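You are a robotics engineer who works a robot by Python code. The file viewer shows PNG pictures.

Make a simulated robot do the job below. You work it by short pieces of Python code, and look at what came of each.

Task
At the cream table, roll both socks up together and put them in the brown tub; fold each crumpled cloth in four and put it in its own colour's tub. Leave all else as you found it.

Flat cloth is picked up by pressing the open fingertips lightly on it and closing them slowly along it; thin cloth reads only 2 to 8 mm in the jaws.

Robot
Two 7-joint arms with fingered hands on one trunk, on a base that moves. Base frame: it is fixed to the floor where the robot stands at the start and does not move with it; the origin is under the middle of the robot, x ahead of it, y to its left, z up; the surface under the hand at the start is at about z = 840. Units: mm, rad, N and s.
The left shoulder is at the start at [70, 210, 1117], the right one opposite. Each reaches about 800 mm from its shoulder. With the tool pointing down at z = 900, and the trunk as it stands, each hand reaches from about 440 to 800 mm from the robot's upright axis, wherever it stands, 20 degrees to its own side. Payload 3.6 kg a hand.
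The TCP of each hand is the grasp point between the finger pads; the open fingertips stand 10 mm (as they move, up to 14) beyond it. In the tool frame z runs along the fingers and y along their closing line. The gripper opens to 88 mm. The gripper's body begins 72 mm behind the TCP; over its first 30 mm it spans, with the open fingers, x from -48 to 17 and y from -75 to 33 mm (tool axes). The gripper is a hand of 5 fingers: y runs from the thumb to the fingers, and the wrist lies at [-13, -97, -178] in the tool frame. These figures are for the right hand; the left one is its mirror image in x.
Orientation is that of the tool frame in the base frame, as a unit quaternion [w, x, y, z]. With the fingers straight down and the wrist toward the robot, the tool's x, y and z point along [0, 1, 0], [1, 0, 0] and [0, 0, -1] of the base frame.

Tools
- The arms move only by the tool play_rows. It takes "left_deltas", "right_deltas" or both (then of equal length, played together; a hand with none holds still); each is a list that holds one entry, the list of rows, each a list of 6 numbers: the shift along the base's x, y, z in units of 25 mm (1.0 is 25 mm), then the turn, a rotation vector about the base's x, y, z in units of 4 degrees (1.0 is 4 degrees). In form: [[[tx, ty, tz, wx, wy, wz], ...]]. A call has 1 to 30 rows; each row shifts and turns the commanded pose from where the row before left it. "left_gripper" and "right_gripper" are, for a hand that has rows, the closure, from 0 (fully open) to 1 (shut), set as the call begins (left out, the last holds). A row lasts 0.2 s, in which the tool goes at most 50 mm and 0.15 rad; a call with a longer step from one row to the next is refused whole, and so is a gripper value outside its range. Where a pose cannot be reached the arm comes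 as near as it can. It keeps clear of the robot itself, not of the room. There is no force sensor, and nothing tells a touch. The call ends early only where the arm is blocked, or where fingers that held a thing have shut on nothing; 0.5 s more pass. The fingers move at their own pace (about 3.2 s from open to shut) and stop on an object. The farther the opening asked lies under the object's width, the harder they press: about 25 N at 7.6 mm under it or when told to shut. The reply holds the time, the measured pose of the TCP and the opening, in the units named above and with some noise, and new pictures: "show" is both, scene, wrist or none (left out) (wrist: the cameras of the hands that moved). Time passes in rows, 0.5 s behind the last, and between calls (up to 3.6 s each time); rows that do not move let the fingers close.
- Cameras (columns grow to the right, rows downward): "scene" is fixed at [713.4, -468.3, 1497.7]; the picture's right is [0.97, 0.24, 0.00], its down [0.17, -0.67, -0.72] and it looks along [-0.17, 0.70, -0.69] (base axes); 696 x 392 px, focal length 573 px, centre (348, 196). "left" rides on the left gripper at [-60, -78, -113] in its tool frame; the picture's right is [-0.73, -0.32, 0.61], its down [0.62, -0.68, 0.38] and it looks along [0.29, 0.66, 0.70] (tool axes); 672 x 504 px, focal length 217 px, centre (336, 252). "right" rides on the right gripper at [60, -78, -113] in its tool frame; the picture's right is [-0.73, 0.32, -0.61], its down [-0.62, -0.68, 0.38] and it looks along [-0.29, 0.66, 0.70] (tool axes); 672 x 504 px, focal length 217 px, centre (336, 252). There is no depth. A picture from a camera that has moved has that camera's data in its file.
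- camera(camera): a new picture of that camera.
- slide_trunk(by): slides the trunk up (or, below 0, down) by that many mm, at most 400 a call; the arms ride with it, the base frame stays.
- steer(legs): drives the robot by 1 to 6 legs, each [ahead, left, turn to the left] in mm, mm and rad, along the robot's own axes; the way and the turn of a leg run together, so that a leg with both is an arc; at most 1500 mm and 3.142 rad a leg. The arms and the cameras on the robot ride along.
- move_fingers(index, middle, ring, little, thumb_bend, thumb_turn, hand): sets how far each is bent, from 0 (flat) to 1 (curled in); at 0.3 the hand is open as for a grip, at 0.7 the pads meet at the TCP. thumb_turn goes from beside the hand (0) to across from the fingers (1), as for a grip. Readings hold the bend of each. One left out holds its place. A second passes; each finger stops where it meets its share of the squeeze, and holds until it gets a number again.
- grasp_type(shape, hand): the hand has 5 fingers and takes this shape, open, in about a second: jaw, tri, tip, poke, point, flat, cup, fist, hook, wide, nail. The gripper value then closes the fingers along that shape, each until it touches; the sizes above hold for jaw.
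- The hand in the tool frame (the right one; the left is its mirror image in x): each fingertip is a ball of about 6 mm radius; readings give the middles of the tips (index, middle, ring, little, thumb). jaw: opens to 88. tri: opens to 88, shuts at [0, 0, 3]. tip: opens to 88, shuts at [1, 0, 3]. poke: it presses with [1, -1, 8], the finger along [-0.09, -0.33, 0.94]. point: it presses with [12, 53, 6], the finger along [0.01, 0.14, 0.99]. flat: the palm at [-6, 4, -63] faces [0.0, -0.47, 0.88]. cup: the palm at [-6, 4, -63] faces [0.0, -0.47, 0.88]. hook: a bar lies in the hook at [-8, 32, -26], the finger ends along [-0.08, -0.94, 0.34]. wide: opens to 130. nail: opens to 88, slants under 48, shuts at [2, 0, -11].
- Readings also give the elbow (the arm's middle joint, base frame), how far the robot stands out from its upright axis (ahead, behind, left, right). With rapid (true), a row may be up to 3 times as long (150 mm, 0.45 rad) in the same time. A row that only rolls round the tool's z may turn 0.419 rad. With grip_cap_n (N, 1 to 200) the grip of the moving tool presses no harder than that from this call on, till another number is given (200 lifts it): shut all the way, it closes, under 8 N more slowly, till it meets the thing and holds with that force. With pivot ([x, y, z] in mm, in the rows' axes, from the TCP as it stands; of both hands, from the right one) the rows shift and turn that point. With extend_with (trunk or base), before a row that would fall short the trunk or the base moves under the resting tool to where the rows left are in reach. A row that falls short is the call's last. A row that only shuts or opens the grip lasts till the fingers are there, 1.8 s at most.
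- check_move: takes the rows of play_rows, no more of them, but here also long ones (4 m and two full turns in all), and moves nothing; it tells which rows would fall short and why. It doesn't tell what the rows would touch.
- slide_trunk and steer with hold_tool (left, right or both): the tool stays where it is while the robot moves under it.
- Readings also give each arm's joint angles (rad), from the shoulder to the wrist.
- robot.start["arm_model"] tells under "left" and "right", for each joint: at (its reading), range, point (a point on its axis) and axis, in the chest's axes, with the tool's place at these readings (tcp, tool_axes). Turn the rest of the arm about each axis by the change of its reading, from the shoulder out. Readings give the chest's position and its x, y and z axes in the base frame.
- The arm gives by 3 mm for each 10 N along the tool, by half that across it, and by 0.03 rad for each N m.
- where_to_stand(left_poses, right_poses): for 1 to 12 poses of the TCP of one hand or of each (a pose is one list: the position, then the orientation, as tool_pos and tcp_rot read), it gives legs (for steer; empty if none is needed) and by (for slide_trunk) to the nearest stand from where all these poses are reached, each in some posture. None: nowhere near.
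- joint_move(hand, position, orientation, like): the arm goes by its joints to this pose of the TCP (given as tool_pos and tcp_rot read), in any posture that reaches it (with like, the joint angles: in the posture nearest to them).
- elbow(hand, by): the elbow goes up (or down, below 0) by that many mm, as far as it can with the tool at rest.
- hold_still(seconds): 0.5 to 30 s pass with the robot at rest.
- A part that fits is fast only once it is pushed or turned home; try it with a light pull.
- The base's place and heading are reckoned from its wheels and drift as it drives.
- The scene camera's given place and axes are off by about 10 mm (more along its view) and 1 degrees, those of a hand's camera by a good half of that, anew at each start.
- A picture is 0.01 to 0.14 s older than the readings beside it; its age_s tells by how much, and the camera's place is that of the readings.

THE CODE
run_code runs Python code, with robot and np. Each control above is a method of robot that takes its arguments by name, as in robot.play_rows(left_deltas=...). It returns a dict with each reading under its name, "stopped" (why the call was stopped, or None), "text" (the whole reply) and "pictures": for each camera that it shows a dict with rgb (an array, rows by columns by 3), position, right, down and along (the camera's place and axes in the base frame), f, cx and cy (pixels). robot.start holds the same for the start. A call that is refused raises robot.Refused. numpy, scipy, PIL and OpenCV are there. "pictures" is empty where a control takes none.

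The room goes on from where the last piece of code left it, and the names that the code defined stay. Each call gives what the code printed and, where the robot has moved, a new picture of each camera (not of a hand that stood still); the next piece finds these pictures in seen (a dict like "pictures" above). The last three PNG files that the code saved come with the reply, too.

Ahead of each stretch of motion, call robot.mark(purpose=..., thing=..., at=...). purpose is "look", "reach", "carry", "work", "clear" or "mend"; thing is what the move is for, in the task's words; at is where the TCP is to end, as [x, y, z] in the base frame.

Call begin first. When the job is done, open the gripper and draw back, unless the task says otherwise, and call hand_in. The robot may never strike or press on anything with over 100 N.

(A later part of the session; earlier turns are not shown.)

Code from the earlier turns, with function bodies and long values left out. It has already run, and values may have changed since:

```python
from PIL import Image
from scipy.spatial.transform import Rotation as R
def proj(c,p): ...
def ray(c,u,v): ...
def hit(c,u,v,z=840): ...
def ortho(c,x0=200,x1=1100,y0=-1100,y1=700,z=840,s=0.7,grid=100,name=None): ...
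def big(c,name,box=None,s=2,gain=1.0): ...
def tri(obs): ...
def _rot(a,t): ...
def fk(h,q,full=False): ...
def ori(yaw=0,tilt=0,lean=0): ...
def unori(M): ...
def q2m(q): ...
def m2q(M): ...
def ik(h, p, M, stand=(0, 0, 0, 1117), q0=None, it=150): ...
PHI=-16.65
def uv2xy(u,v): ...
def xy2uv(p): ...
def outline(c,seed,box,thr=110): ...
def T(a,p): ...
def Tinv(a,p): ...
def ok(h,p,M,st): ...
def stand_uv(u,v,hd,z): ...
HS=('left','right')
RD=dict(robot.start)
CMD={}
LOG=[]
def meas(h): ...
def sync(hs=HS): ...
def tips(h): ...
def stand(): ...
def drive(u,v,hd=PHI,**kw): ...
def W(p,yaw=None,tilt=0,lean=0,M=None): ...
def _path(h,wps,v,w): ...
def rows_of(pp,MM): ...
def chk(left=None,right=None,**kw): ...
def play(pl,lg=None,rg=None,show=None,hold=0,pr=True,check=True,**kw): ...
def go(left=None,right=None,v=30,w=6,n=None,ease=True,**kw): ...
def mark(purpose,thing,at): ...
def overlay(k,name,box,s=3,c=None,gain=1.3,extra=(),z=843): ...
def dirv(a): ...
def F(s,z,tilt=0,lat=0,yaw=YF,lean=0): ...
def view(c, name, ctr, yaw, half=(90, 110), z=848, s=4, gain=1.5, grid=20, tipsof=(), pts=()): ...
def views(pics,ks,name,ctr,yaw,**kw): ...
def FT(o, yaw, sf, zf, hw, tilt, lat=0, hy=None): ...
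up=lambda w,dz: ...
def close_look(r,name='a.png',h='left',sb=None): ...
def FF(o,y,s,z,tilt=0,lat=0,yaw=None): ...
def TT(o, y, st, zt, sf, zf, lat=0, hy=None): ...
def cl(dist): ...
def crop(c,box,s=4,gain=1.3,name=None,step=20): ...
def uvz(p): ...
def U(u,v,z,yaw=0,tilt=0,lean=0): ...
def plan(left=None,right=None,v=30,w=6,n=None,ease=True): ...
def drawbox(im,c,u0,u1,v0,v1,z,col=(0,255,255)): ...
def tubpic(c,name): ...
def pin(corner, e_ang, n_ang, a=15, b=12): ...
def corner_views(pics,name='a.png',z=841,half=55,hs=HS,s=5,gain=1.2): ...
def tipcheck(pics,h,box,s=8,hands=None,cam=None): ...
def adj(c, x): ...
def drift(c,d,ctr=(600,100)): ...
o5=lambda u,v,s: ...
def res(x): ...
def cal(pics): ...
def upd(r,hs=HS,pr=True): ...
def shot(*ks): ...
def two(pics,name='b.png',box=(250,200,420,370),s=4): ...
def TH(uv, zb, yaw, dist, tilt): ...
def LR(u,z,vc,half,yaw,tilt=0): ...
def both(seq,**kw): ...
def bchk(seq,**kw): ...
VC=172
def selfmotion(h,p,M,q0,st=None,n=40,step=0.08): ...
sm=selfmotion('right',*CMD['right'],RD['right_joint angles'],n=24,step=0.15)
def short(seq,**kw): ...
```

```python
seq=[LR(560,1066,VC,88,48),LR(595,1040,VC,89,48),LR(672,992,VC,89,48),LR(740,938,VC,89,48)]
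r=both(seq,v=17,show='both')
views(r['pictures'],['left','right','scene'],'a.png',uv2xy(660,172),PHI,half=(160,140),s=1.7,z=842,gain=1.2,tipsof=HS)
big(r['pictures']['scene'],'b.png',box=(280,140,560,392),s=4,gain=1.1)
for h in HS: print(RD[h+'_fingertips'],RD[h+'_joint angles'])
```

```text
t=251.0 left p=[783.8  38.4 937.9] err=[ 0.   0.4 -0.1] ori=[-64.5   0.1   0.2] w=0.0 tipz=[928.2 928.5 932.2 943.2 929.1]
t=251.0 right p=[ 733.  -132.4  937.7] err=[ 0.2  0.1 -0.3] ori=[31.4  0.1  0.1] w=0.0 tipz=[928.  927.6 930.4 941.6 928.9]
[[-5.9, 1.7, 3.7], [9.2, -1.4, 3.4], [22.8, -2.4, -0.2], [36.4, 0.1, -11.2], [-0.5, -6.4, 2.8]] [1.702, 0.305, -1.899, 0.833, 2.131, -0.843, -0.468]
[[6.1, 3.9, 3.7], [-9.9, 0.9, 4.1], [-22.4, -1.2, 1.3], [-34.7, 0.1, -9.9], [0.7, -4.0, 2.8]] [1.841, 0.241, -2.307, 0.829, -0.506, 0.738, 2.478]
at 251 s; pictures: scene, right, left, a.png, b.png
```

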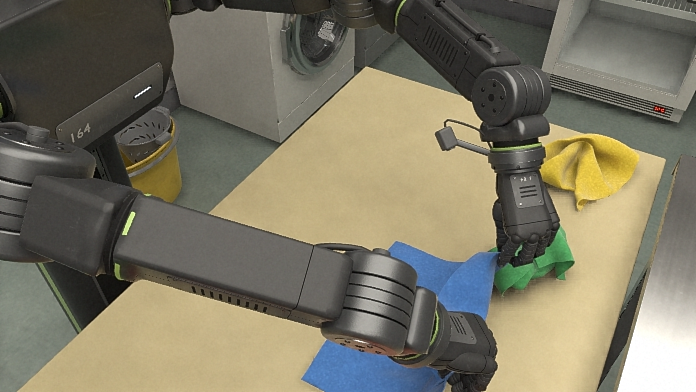

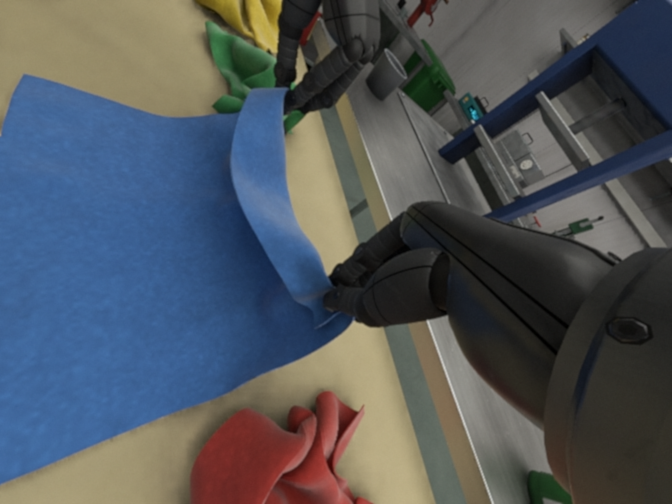

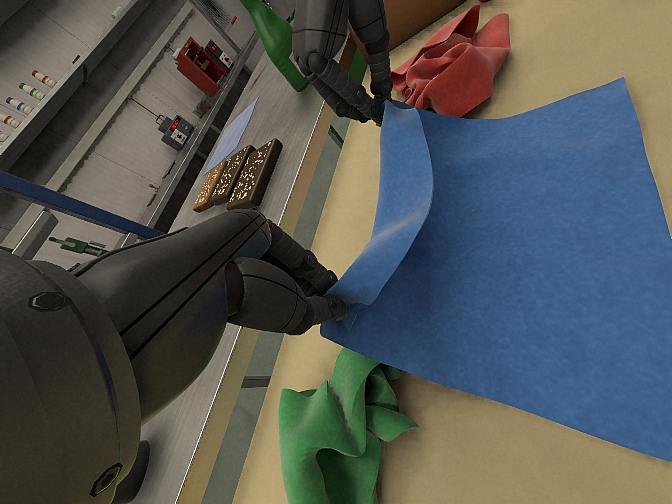

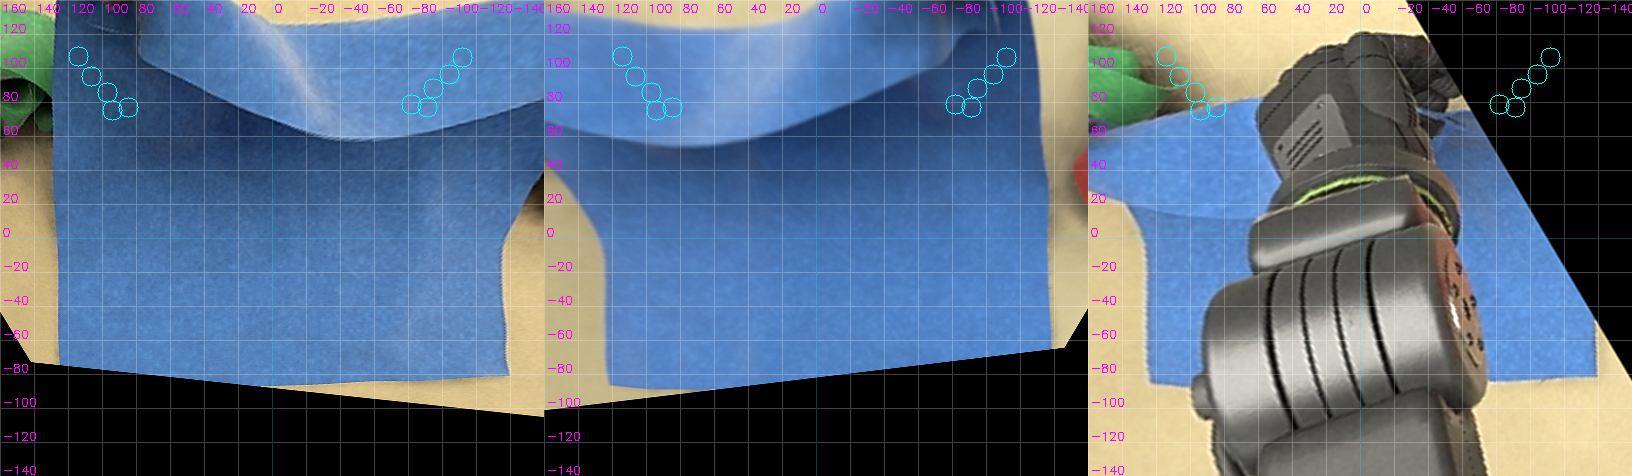

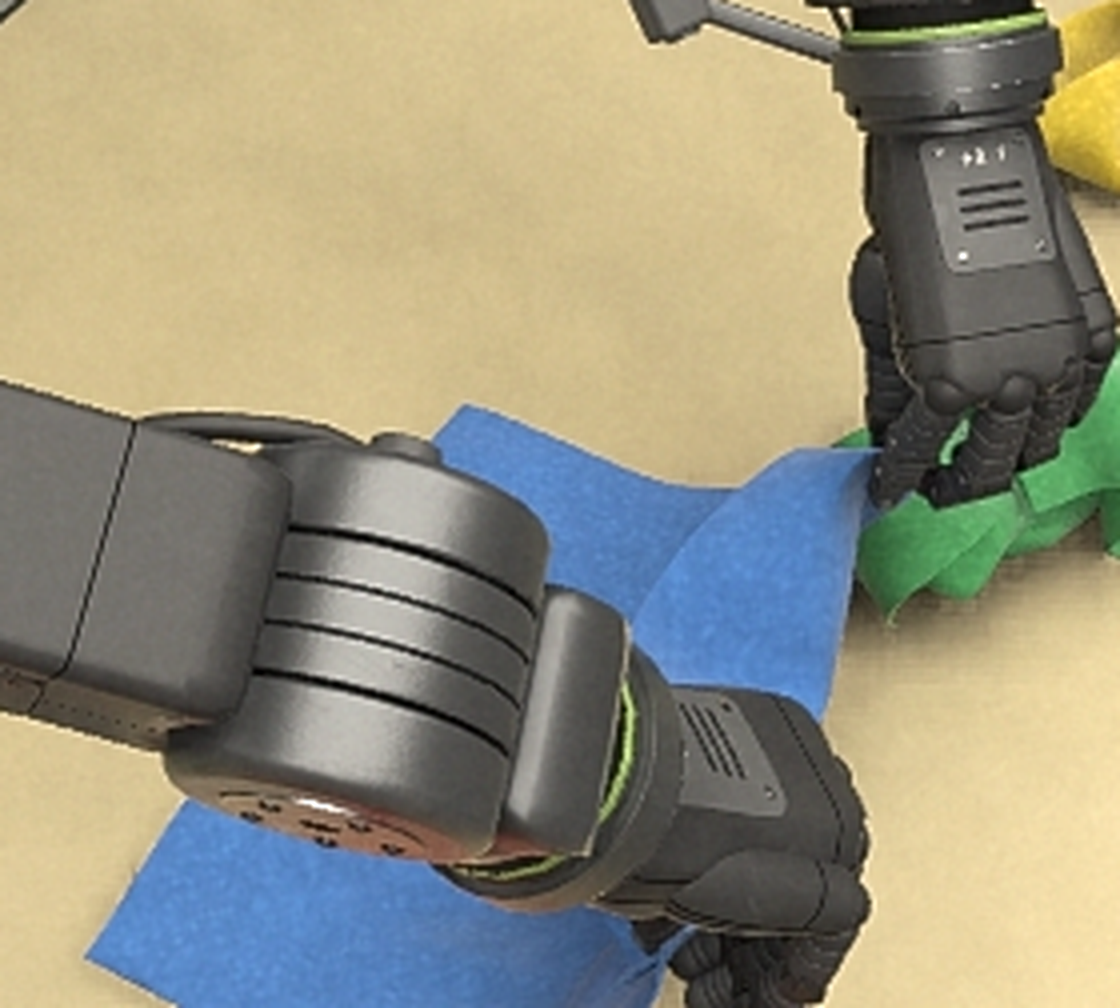

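```python
def LR2(u,z,yl=-40,yr=48,du=5,vl=254,vr=75): return U(u-du/2,vl,z,yl),U(u+du/2,vr,z,yr)
seq=[LR2(712,918,-46,48,2,258,80),LR2(670,904,-42),LR2(630,886,-38),LR2(633,862,-36)]
print(short(seq,v=12))
r=both(seq,v=12,show='both')
def trio(pics,u,v,name='a.png',half=(160,110),s=1.7,z=843,ks=('left','right','scene'),tipsof=HS): views(pics,list(ks),name,uv2xy(u,v),PHI,half=half,s=s,z=z,gain=1.2,tipsof=tipsof)
trio(r['pictures'],640,164)
two(r['pictures'],'b.png',box=(270,80,520,400),s=3)
```

```text
(14, ['every row is in reach'])
t=254.3 left p=[676.3  63.4 862.1] err=[-0.5  0.7  0.1] ori=[-52.6   0.   -0.3] w=0.0 tipz=[852.4 852.7 856.2 867.1 853.3]
t=254.3 right p=[ 630.  -109.7  861.9] err=[-0.3  0.5 -0.1] ori=[31.3 -0.1  0.1] w=0.0 tipz=[852.1 851.8 854.6 865.7 853.1]
at 254 s; pictures: scene, right, left, a.png, b.png
```

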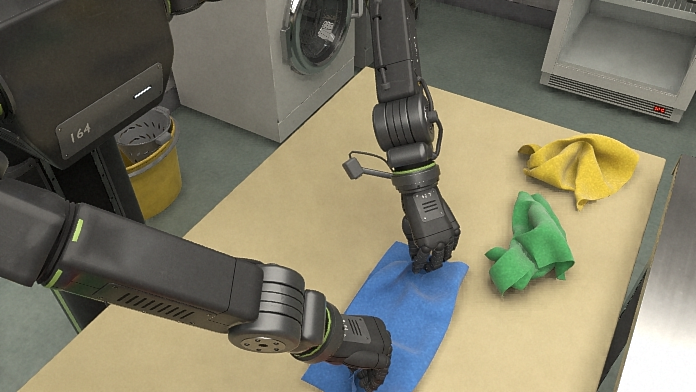

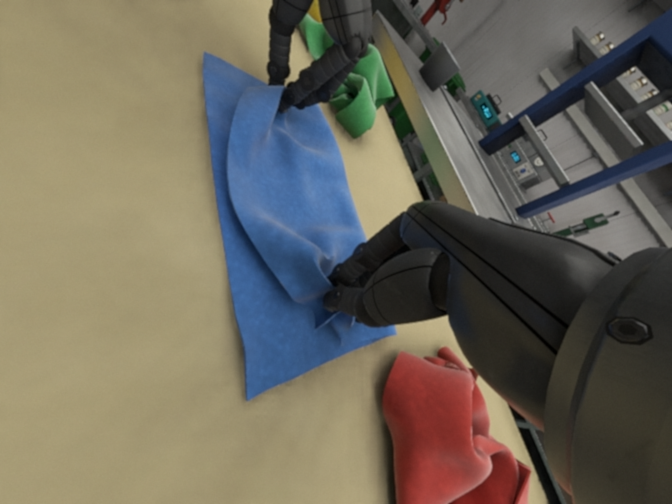

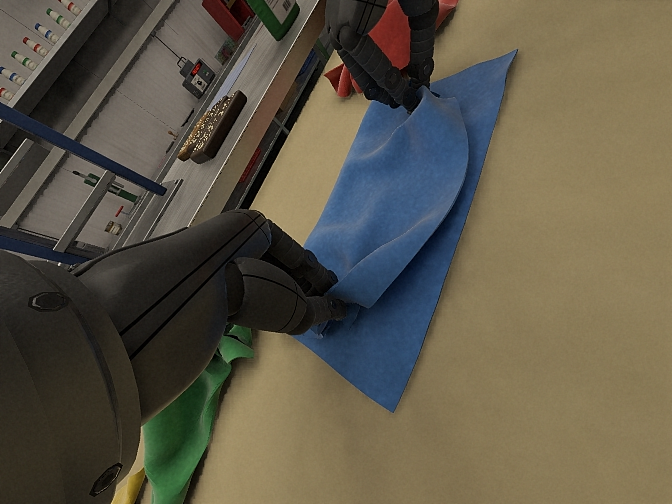

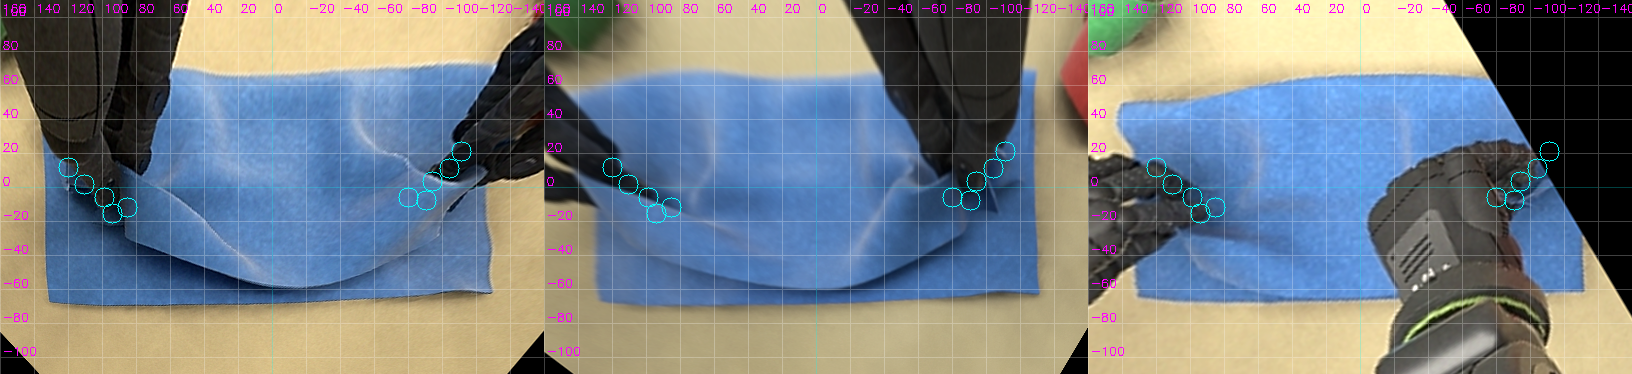

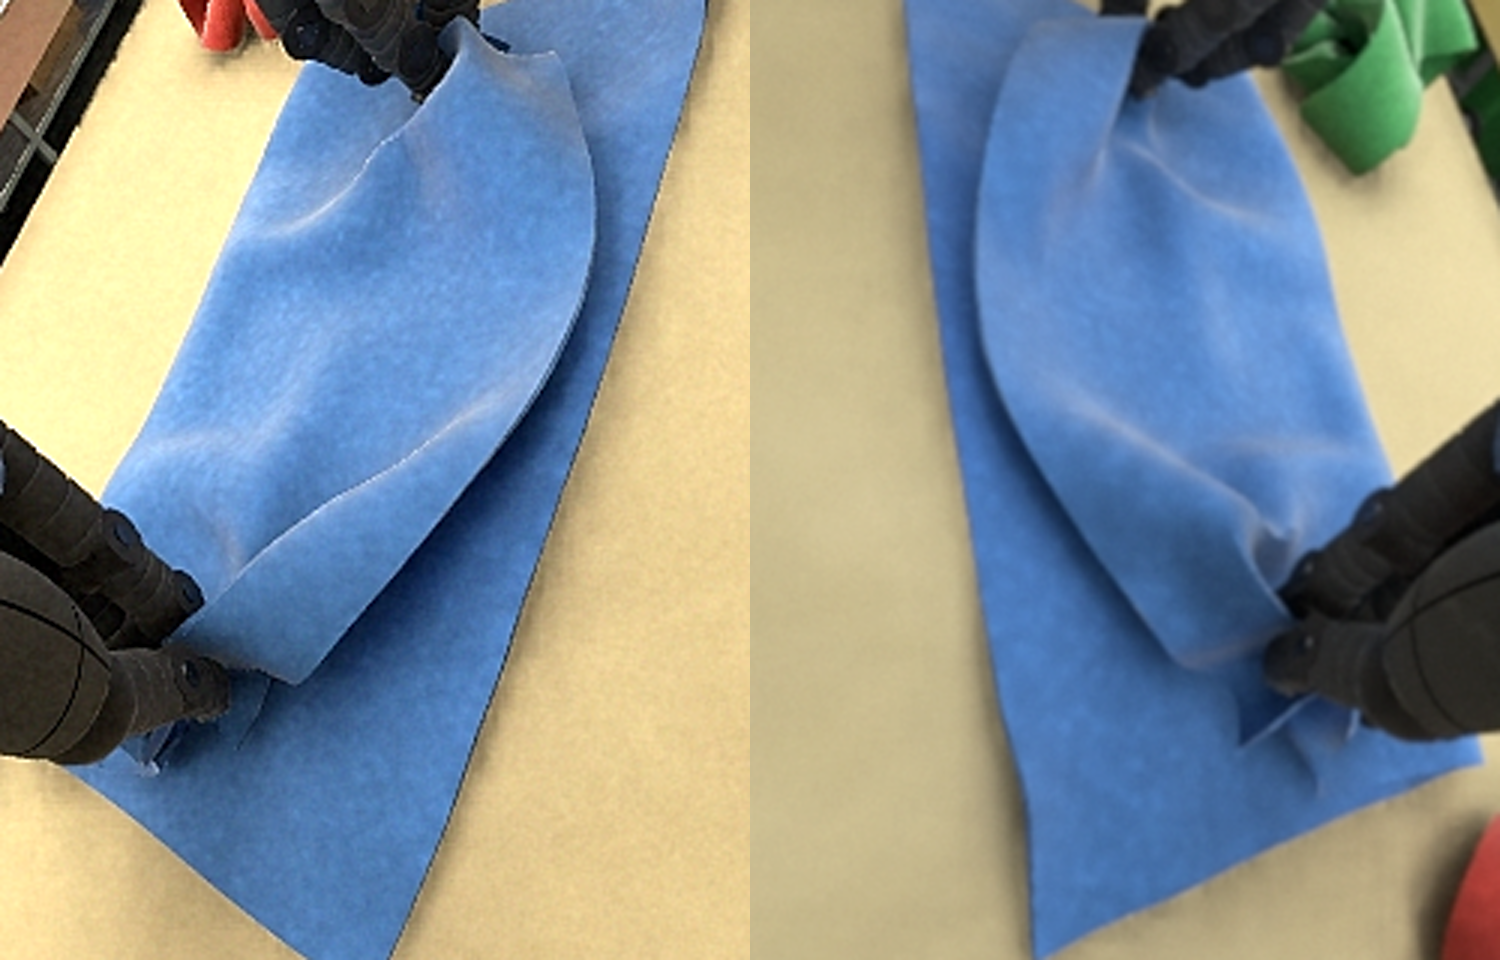

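```python
l0=np.array([627,254.]);r0=np.array([632,75.]);l1=l0+[-19,13.5];r1=r0+[-21,-11]
r=go(left=[U(*l0,853.2,-36,1)],right=[U(*r0,853.2,48,1)],n=3)
r=go(left=[U(*l1,853.3,-36,2)],right=[U(*r1,853.3,48,2)],n=8,ease=False,lg=cl(59),rg=cl(59),show='both')
two(r['pictures'],'b.png',box=(270,80,520,400),s=3)
mark('clear','blue cloth',U(*r1,910)[0])
r=go(left=[U(*l1,905,-36,2)],right=[U(*r1,905,48,2)],v=16,show='both')
trio(r['pictures'],640,164)
print(RD['right_joint angles'])
```

```text
t=255.4 left p=[673.3  64.6 854. ] err=[-0.2  0.9  0.8] ori=[-52.7   0.9  -0.1] w=0.0 tipz=[844.3 844.6 848.1 859.2 845.1]
t=255.4 right p=[ 626.8 -109.3  853.8] err=[-0.2 -0.1  0.6] ori=[31.3  0.8 -0.1] w=0.0 tipz=[844.1 843.7 846.5 857.7 844.9]
t=257.4 left p=[658.6  82.8 853.6] err=[-0.6  0.7  0.3] ori=[-52.7   2.   -0.1] w=46.3 tipz=[845.6 845.5 848.1 858.4 844.7]
t=257.4 right p=[ 603.8 -114.1  853.6] err=[ 0.1 -0.4  0.3] ori=[31.3  1.9  0.1] w=47.2 tipz=[844.8 845.1 848.2 858.3 843.6]
t=258.8 left p=[658.3  82.7 905. ] err=[-0.9  0.6  0. ] ori=[-52.7   2.   -0.1] w=46.1 tipz=[897.  896.9 899.5 909.8 896.1]
t=258.8 right p=[ 603.7 -114.3  905.2] err=[-0.  -0.6  0.2] ori=[31.3  1.9  0.1] w=47.2 tipz=[896.4 896.7 899.8 909.9 895.2]
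[2.14, 0.511, -2.539, 1.696, -0.853, 0.253, 2.89]
at 259 s; pictures: scene, right, left, b.png, a.png
```

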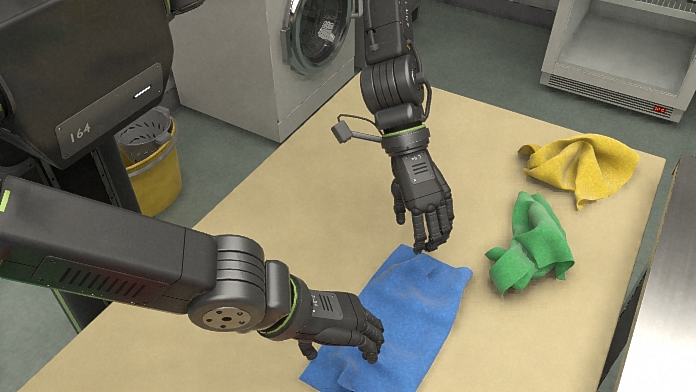

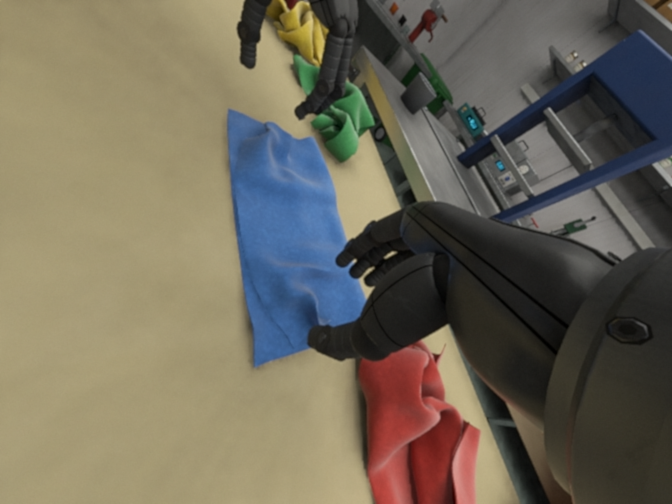

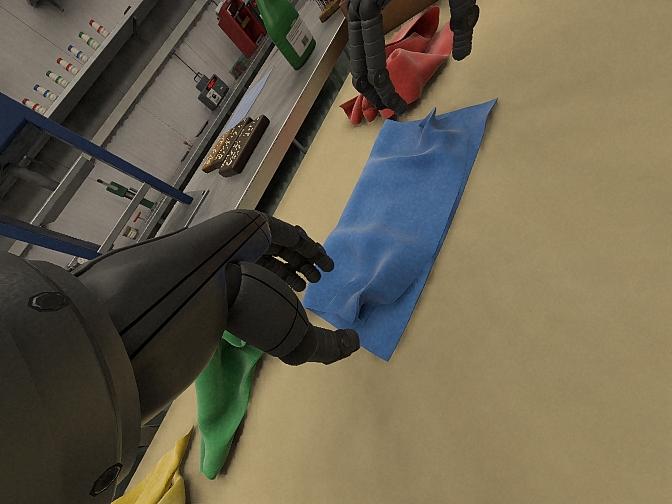

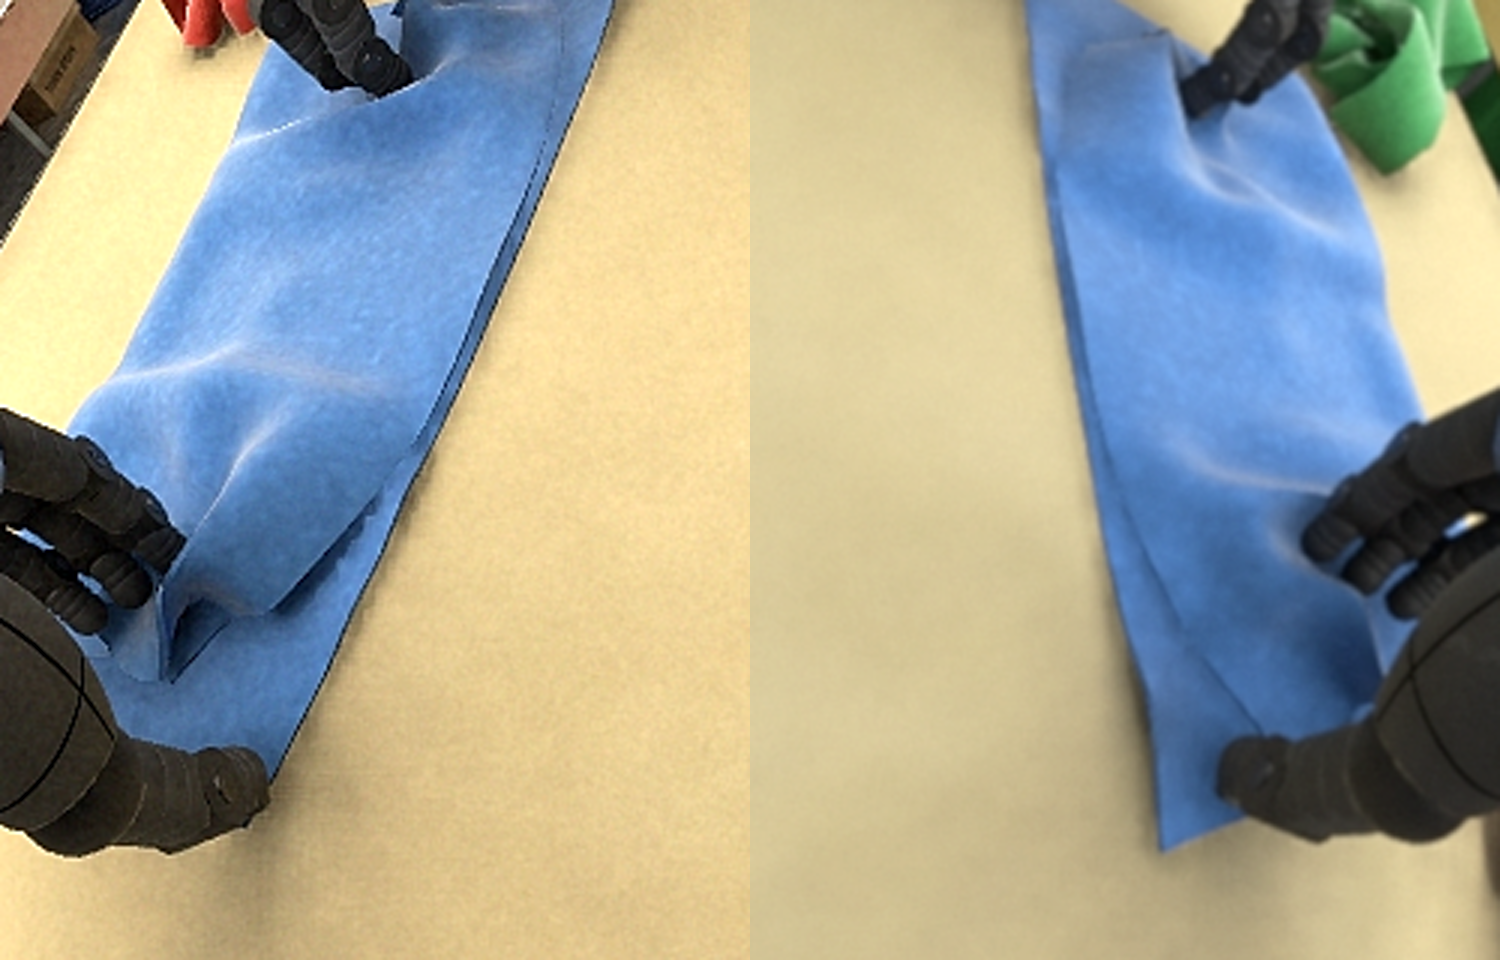

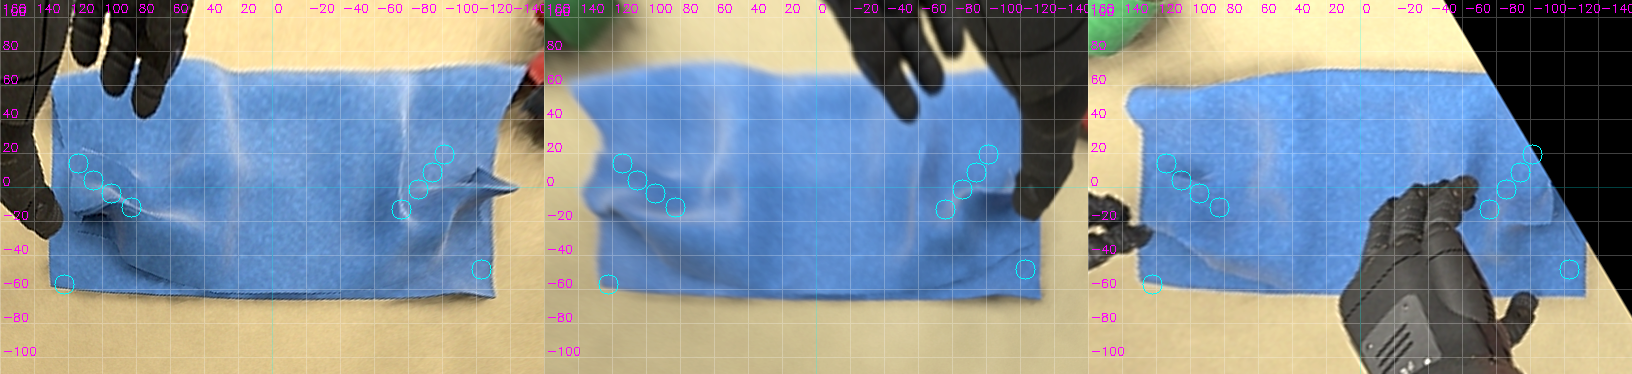

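```python
pc=shot('left','right','scene')
Image.fromarray(np.hstack([crop(pc['left'],(295,270,425,370),s=6,gain=1.7,step=20),crop(pc['right'],(220,100,320,160),s=10,gain=1.3,step=20)])).save('a.png')
Image.fromarray(np.hstack([crop(pc['left'],(380,85,510,185),s=6,gain=1.7,step=20),crop(pc['right'],(240,275,370,375),s=6,gain=1.3,step=20)])).save('b.png')
trio(pc,620,270,name='c.png',half=(50,60),s=5,z=844)
```

```text
at 259 s; pictures: a.png, b.png, c.png
```

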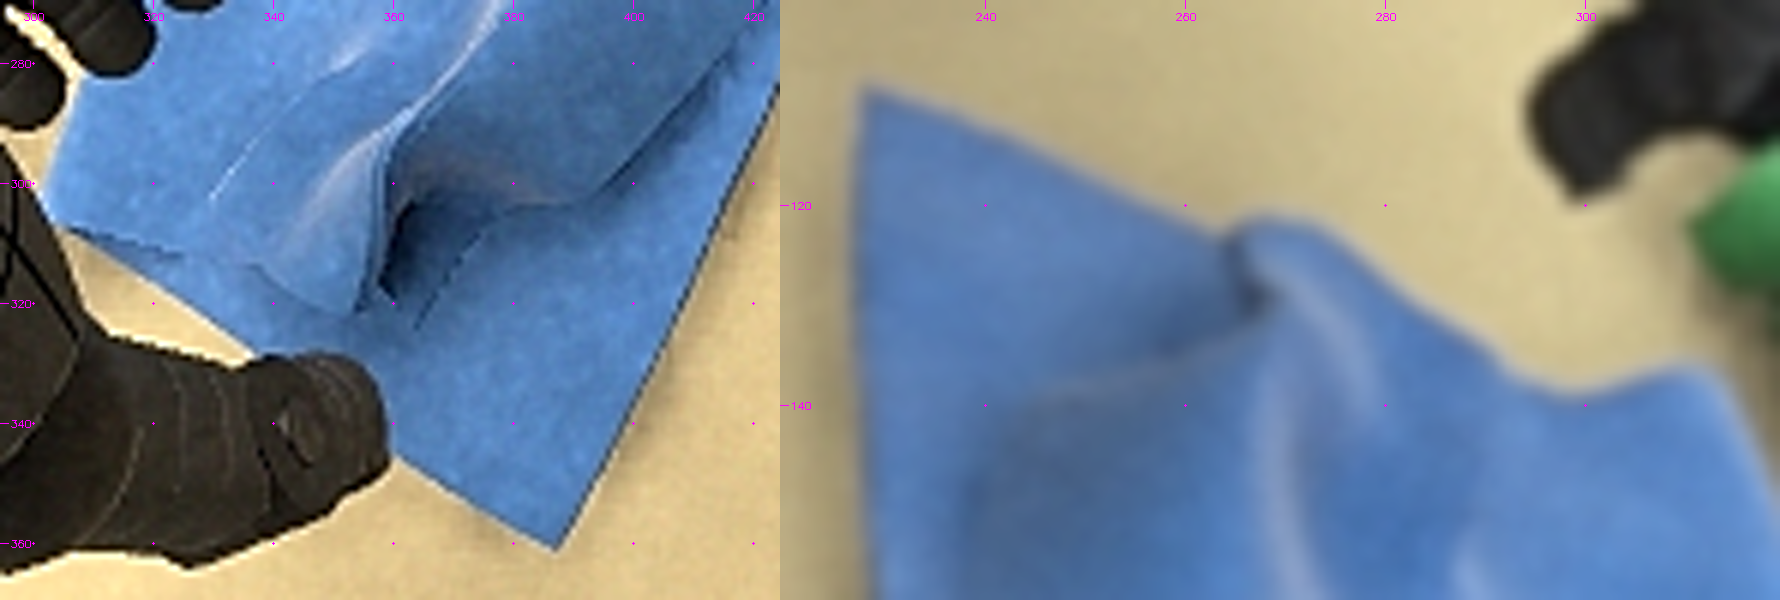

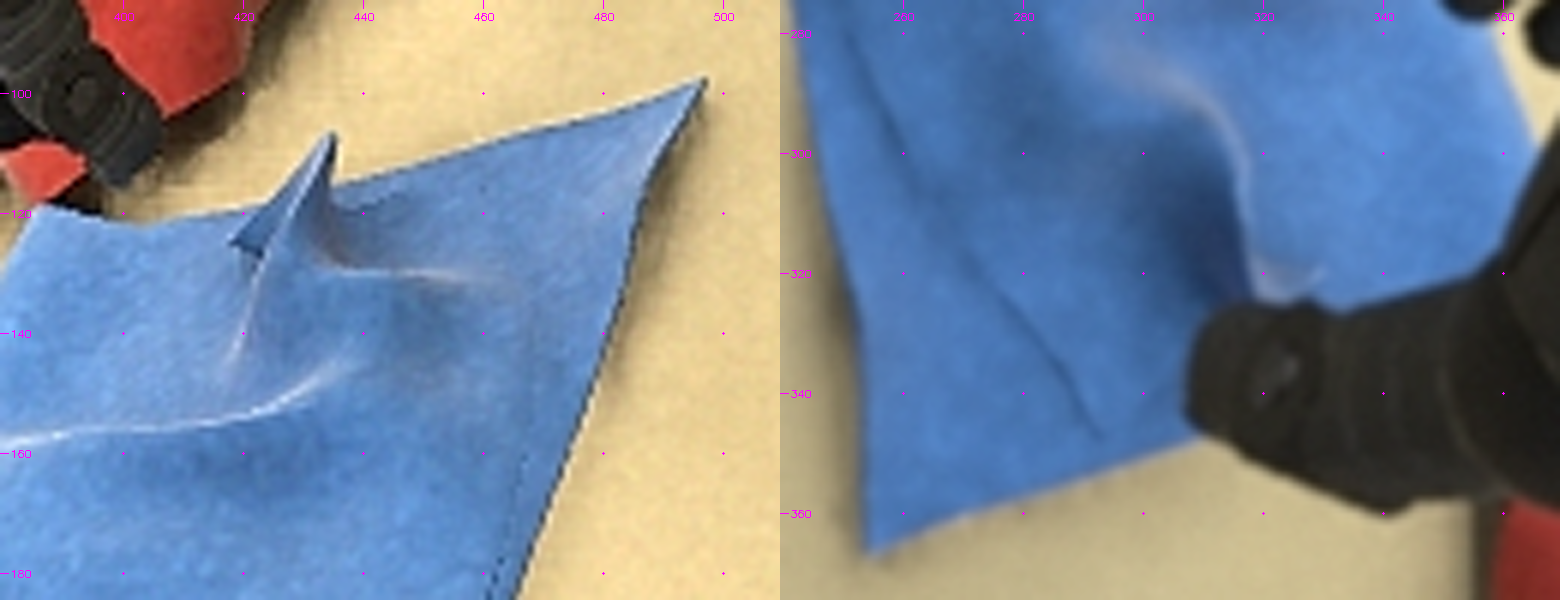

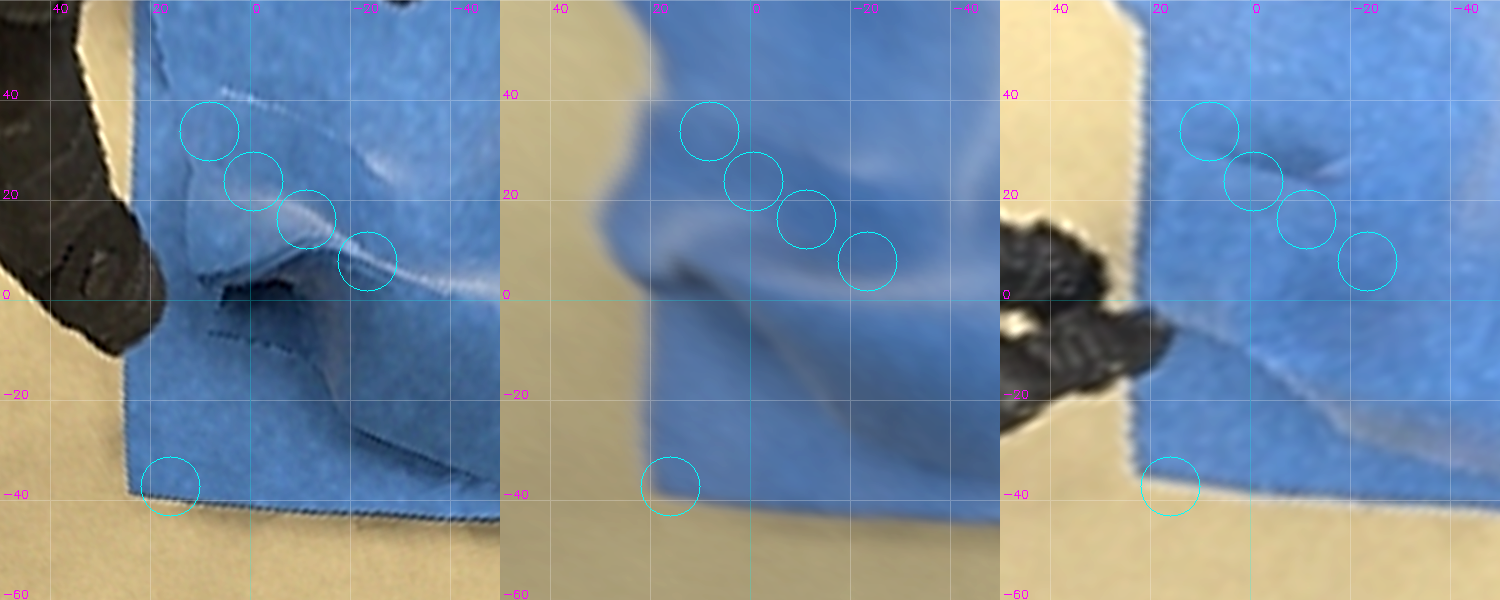

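```python
import inspect
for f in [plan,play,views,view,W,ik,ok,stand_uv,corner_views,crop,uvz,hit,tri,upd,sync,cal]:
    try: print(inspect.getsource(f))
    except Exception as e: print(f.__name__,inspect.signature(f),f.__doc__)
Q=shot('left','right','scene')
trio(Q,640,165,'a.png',half=(200,130),s=1.5)
Image.fromarray(Q['scene']['rgb']).resize((1392,784),Image.LANCZOS).save('b.png')
Image.fromarray(np.hstack([Q['left']['rgb'],Q['right']['rgb']])).save('c.png')
print(RD)
```

```text
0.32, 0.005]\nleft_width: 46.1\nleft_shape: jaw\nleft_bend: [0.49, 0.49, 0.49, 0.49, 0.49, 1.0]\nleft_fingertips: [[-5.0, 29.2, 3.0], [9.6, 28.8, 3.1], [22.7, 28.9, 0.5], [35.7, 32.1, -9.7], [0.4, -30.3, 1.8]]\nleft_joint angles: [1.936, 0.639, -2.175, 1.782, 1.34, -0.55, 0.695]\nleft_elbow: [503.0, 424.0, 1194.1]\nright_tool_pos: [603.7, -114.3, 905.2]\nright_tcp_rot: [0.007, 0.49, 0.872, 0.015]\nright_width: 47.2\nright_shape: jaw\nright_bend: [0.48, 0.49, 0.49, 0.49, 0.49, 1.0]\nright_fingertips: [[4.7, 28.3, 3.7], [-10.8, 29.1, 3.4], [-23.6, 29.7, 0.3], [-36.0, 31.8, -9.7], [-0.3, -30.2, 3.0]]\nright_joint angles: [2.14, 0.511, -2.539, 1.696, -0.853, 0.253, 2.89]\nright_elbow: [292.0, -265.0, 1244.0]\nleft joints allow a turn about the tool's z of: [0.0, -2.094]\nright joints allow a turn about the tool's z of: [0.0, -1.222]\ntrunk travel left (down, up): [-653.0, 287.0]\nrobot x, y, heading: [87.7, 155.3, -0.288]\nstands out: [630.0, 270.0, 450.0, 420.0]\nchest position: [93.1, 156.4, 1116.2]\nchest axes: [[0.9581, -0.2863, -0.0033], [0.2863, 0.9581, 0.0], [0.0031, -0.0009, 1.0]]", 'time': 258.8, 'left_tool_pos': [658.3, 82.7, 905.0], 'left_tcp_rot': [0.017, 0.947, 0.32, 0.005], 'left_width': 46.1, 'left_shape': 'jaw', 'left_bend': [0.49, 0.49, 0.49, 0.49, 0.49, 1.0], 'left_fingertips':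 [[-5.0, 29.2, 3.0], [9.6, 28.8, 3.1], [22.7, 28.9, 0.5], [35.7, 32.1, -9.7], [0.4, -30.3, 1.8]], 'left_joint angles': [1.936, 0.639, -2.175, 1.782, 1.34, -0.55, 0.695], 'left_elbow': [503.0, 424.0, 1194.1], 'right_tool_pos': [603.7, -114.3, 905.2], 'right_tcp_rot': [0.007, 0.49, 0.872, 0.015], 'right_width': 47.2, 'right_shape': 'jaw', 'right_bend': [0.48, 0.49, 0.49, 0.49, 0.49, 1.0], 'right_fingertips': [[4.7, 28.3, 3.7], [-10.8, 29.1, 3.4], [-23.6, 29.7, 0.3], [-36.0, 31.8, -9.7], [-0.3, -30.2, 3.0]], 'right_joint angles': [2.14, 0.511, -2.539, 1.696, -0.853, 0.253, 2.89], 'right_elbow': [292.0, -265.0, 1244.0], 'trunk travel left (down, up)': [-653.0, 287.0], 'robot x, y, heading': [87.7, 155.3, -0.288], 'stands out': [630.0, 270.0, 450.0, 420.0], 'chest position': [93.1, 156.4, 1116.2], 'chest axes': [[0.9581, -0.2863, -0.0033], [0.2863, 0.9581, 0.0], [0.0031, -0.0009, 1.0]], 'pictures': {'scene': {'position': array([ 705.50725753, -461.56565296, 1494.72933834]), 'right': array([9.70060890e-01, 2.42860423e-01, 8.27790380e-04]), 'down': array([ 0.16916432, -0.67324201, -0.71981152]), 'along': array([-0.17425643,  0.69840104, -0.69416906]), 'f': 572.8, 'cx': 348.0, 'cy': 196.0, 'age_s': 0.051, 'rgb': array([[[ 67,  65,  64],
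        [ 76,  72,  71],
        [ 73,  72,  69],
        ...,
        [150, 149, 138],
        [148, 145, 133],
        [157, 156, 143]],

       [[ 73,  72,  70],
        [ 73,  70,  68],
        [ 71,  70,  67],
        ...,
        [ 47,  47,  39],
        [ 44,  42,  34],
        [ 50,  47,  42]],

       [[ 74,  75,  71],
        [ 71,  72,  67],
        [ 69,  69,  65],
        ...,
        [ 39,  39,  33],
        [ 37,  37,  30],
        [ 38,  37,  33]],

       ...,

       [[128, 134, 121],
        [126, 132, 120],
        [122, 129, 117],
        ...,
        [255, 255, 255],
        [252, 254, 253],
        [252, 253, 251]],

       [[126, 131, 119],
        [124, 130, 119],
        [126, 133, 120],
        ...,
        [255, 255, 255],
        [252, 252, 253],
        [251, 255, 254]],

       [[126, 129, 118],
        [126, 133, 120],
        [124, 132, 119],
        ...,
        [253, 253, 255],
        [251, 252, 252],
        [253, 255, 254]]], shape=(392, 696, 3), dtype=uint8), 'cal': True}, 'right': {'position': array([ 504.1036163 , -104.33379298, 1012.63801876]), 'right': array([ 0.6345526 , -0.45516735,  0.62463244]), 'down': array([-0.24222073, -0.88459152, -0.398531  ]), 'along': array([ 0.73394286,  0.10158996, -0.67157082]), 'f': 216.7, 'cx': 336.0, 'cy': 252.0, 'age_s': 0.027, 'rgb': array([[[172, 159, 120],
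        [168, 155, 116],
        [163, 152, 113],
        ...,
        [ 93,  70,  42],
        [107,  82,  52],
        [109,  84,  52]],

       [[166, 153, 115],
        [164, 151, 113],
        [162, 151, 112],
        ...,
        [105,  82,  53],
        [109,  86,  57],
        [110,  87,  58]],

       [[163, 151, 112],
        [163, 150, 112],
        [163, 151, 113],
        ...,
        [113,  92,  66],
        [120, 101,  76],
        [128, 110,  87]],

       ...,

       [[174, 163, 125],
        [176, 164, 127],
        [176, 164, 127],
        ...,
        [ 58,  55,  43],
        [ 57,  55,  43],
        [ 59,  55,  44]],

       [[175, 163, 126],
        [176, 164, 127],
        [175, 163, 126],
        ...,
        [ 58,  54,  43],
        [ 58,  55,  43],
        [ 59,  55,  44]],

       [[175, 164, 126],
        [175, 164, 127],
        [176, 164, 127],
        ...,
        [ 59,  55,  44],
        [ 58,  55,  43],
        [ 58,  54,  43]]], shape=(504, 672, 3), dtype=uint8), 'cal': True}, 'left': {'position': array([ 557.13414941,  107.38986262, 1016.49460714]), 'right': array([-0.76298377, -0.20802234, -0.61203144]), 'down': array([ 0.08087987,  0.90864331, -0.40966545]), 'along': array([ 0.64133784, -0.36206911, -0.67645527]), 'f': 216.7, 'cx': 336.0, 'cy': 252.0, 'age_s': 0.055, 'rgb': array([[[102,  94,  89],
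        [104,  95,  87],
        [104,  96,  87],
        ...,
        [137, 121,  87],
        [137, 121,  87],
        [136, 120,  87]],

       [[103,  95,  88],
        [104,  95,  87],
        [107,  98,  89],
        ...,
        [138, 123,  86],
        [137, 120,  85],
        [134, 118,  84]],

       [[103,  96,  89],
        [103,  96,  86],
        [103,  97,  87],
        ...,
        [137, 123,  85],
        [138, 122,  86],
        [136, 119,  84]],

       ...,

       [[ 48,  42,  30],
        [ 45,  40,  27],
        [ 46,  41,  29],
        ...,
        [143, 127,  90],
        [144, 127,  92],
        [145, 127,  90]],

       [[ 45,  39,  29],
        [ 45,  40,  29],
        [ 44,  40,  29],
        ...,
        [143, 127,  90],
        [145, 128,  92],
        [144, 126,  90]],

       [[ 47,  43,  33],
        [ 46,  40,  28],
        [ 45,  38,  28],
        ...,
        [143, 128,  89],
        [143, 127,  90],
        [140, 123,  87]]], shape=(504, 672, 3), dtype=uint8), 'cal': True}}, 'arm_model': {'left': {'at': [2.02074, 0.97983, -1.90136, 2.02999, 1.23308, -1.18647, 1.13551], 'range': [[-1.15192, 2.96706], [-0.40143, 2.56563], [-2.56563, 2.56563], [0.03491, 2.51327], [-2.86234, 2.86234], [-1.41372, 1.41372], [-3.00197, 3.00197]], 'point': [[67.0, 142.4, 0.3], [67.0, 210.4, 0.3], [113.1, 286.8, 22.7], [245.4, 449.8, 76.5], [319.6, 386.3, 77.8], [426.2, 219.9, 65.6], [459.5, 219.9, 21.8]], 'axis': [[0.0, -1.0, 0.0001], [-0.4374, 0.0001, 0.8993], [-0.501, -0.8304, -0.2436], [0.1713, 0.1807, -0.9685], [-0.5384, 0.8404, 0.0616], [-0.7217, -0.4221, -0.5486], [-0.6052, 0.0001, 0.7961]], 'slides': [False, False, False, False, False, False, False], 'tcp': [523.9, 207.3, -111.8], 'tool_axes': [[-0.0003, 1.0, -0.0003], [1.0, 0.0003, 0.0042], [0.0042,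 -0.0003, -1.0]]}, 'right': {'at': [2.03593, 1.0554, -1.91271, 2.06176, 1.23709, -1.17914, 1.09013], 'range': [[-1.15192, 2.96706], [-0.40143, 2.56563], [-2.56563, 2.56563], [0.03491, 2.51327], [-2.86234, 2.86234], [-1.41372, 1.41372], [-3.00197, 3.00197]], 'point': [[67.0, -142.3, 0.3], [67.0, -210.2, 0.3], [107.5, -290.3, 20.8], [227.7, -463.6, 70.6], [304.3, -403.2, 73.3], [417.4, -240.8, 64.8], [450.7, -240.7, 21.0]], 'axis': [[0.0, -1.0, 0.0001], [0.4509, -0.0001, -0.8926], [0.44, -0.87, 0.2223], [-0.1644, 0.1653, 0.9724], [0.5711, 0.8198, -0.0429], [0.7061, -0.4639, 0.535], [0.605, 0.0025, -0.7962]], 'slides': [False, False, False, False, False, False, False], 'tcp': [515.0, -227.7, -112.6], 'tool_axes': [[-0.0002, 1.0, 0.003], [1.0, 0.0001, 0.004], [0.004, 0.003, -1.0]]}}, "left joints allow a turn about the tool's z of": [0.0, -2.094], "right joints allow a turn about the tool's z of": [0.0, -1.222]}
at 259 s; pictures: a.png, b.png, c.png
```

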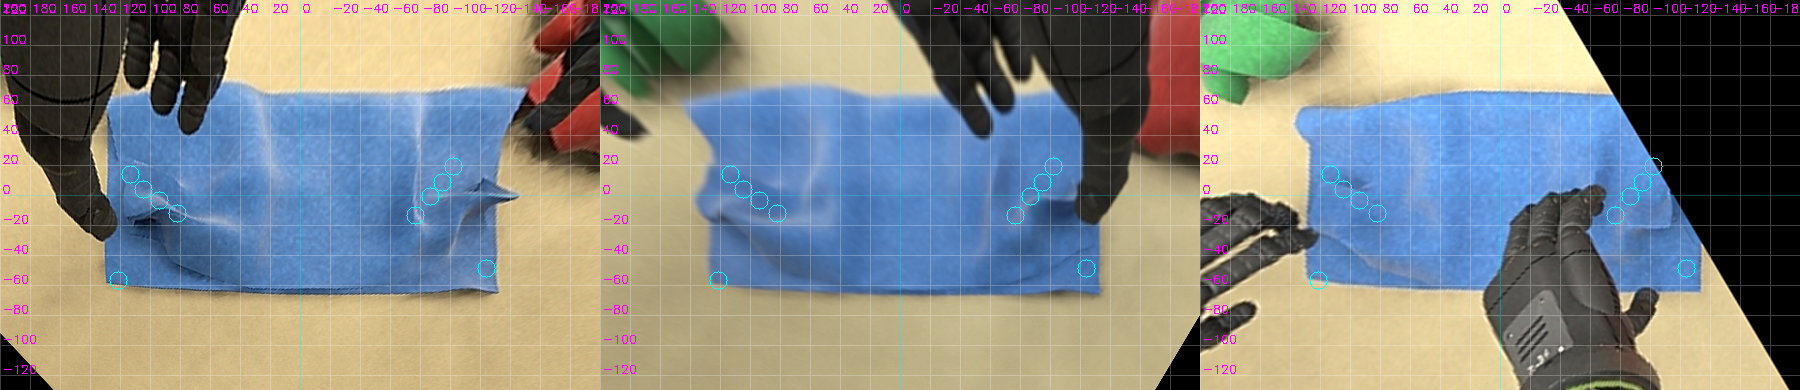

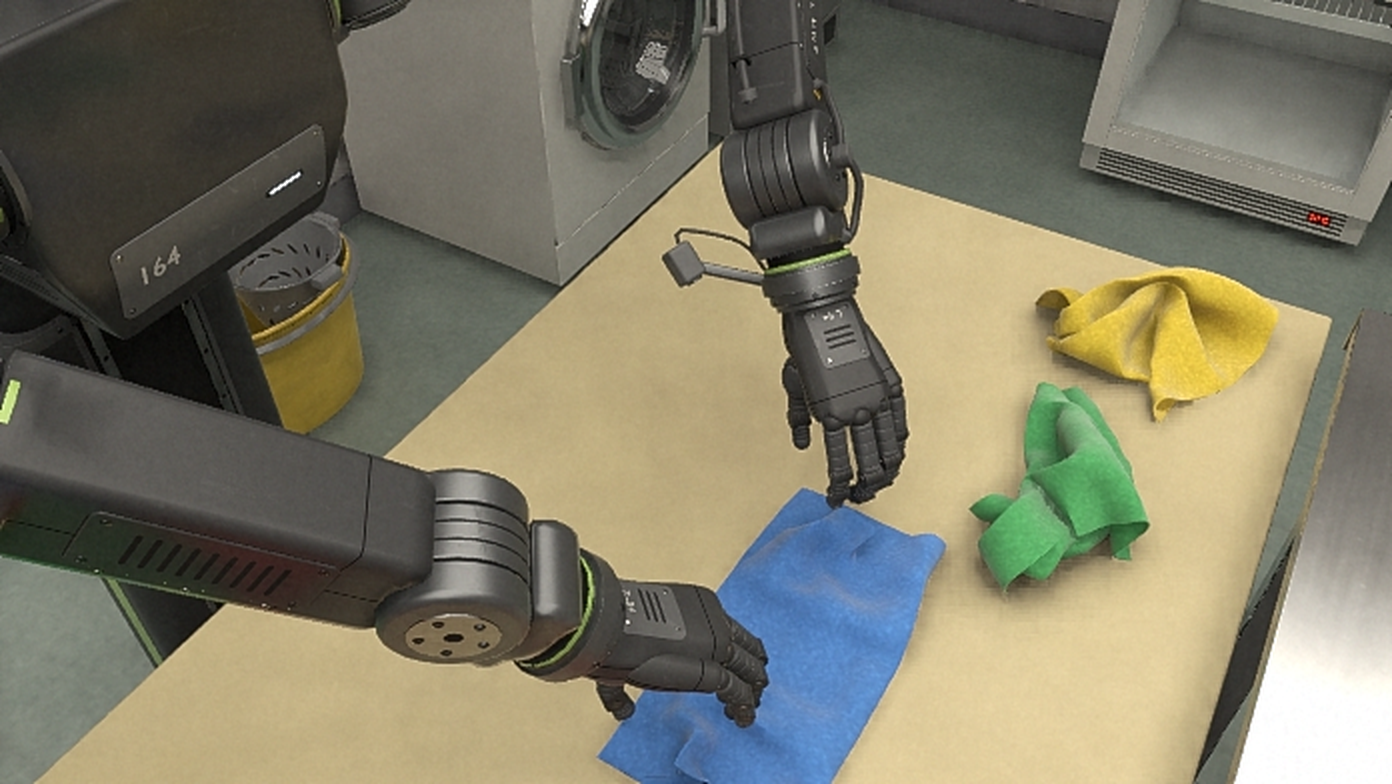

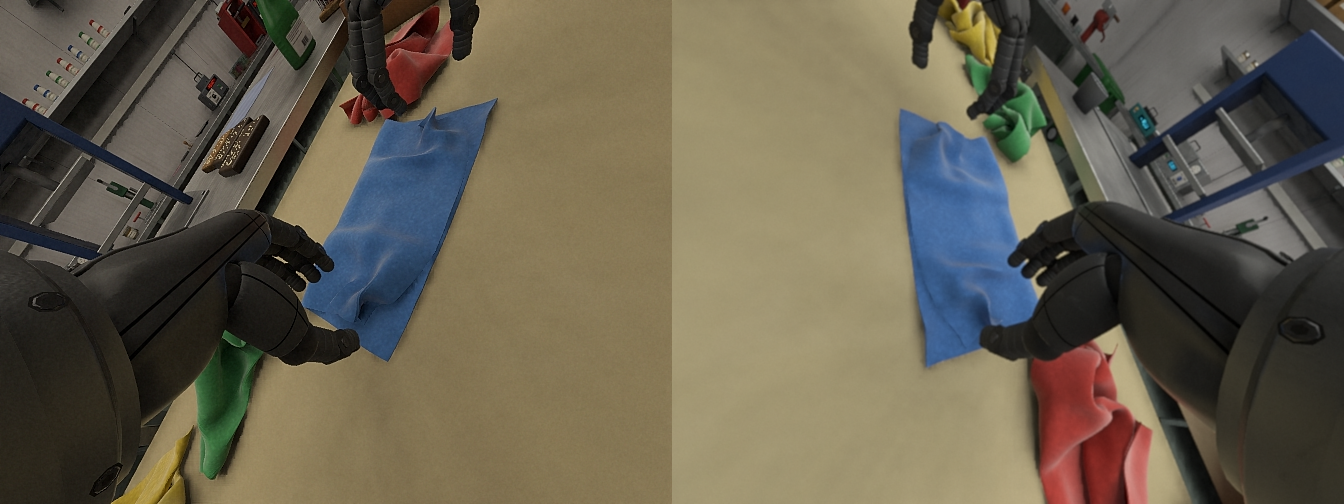

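```python
trio(Q,615,270,'a.png',half=(55,55),s=5)
trio(Q,615,55,'b.png',half=(55,55),s=5)
```

```text
at 259 s; pictures: a.png, b.png
```

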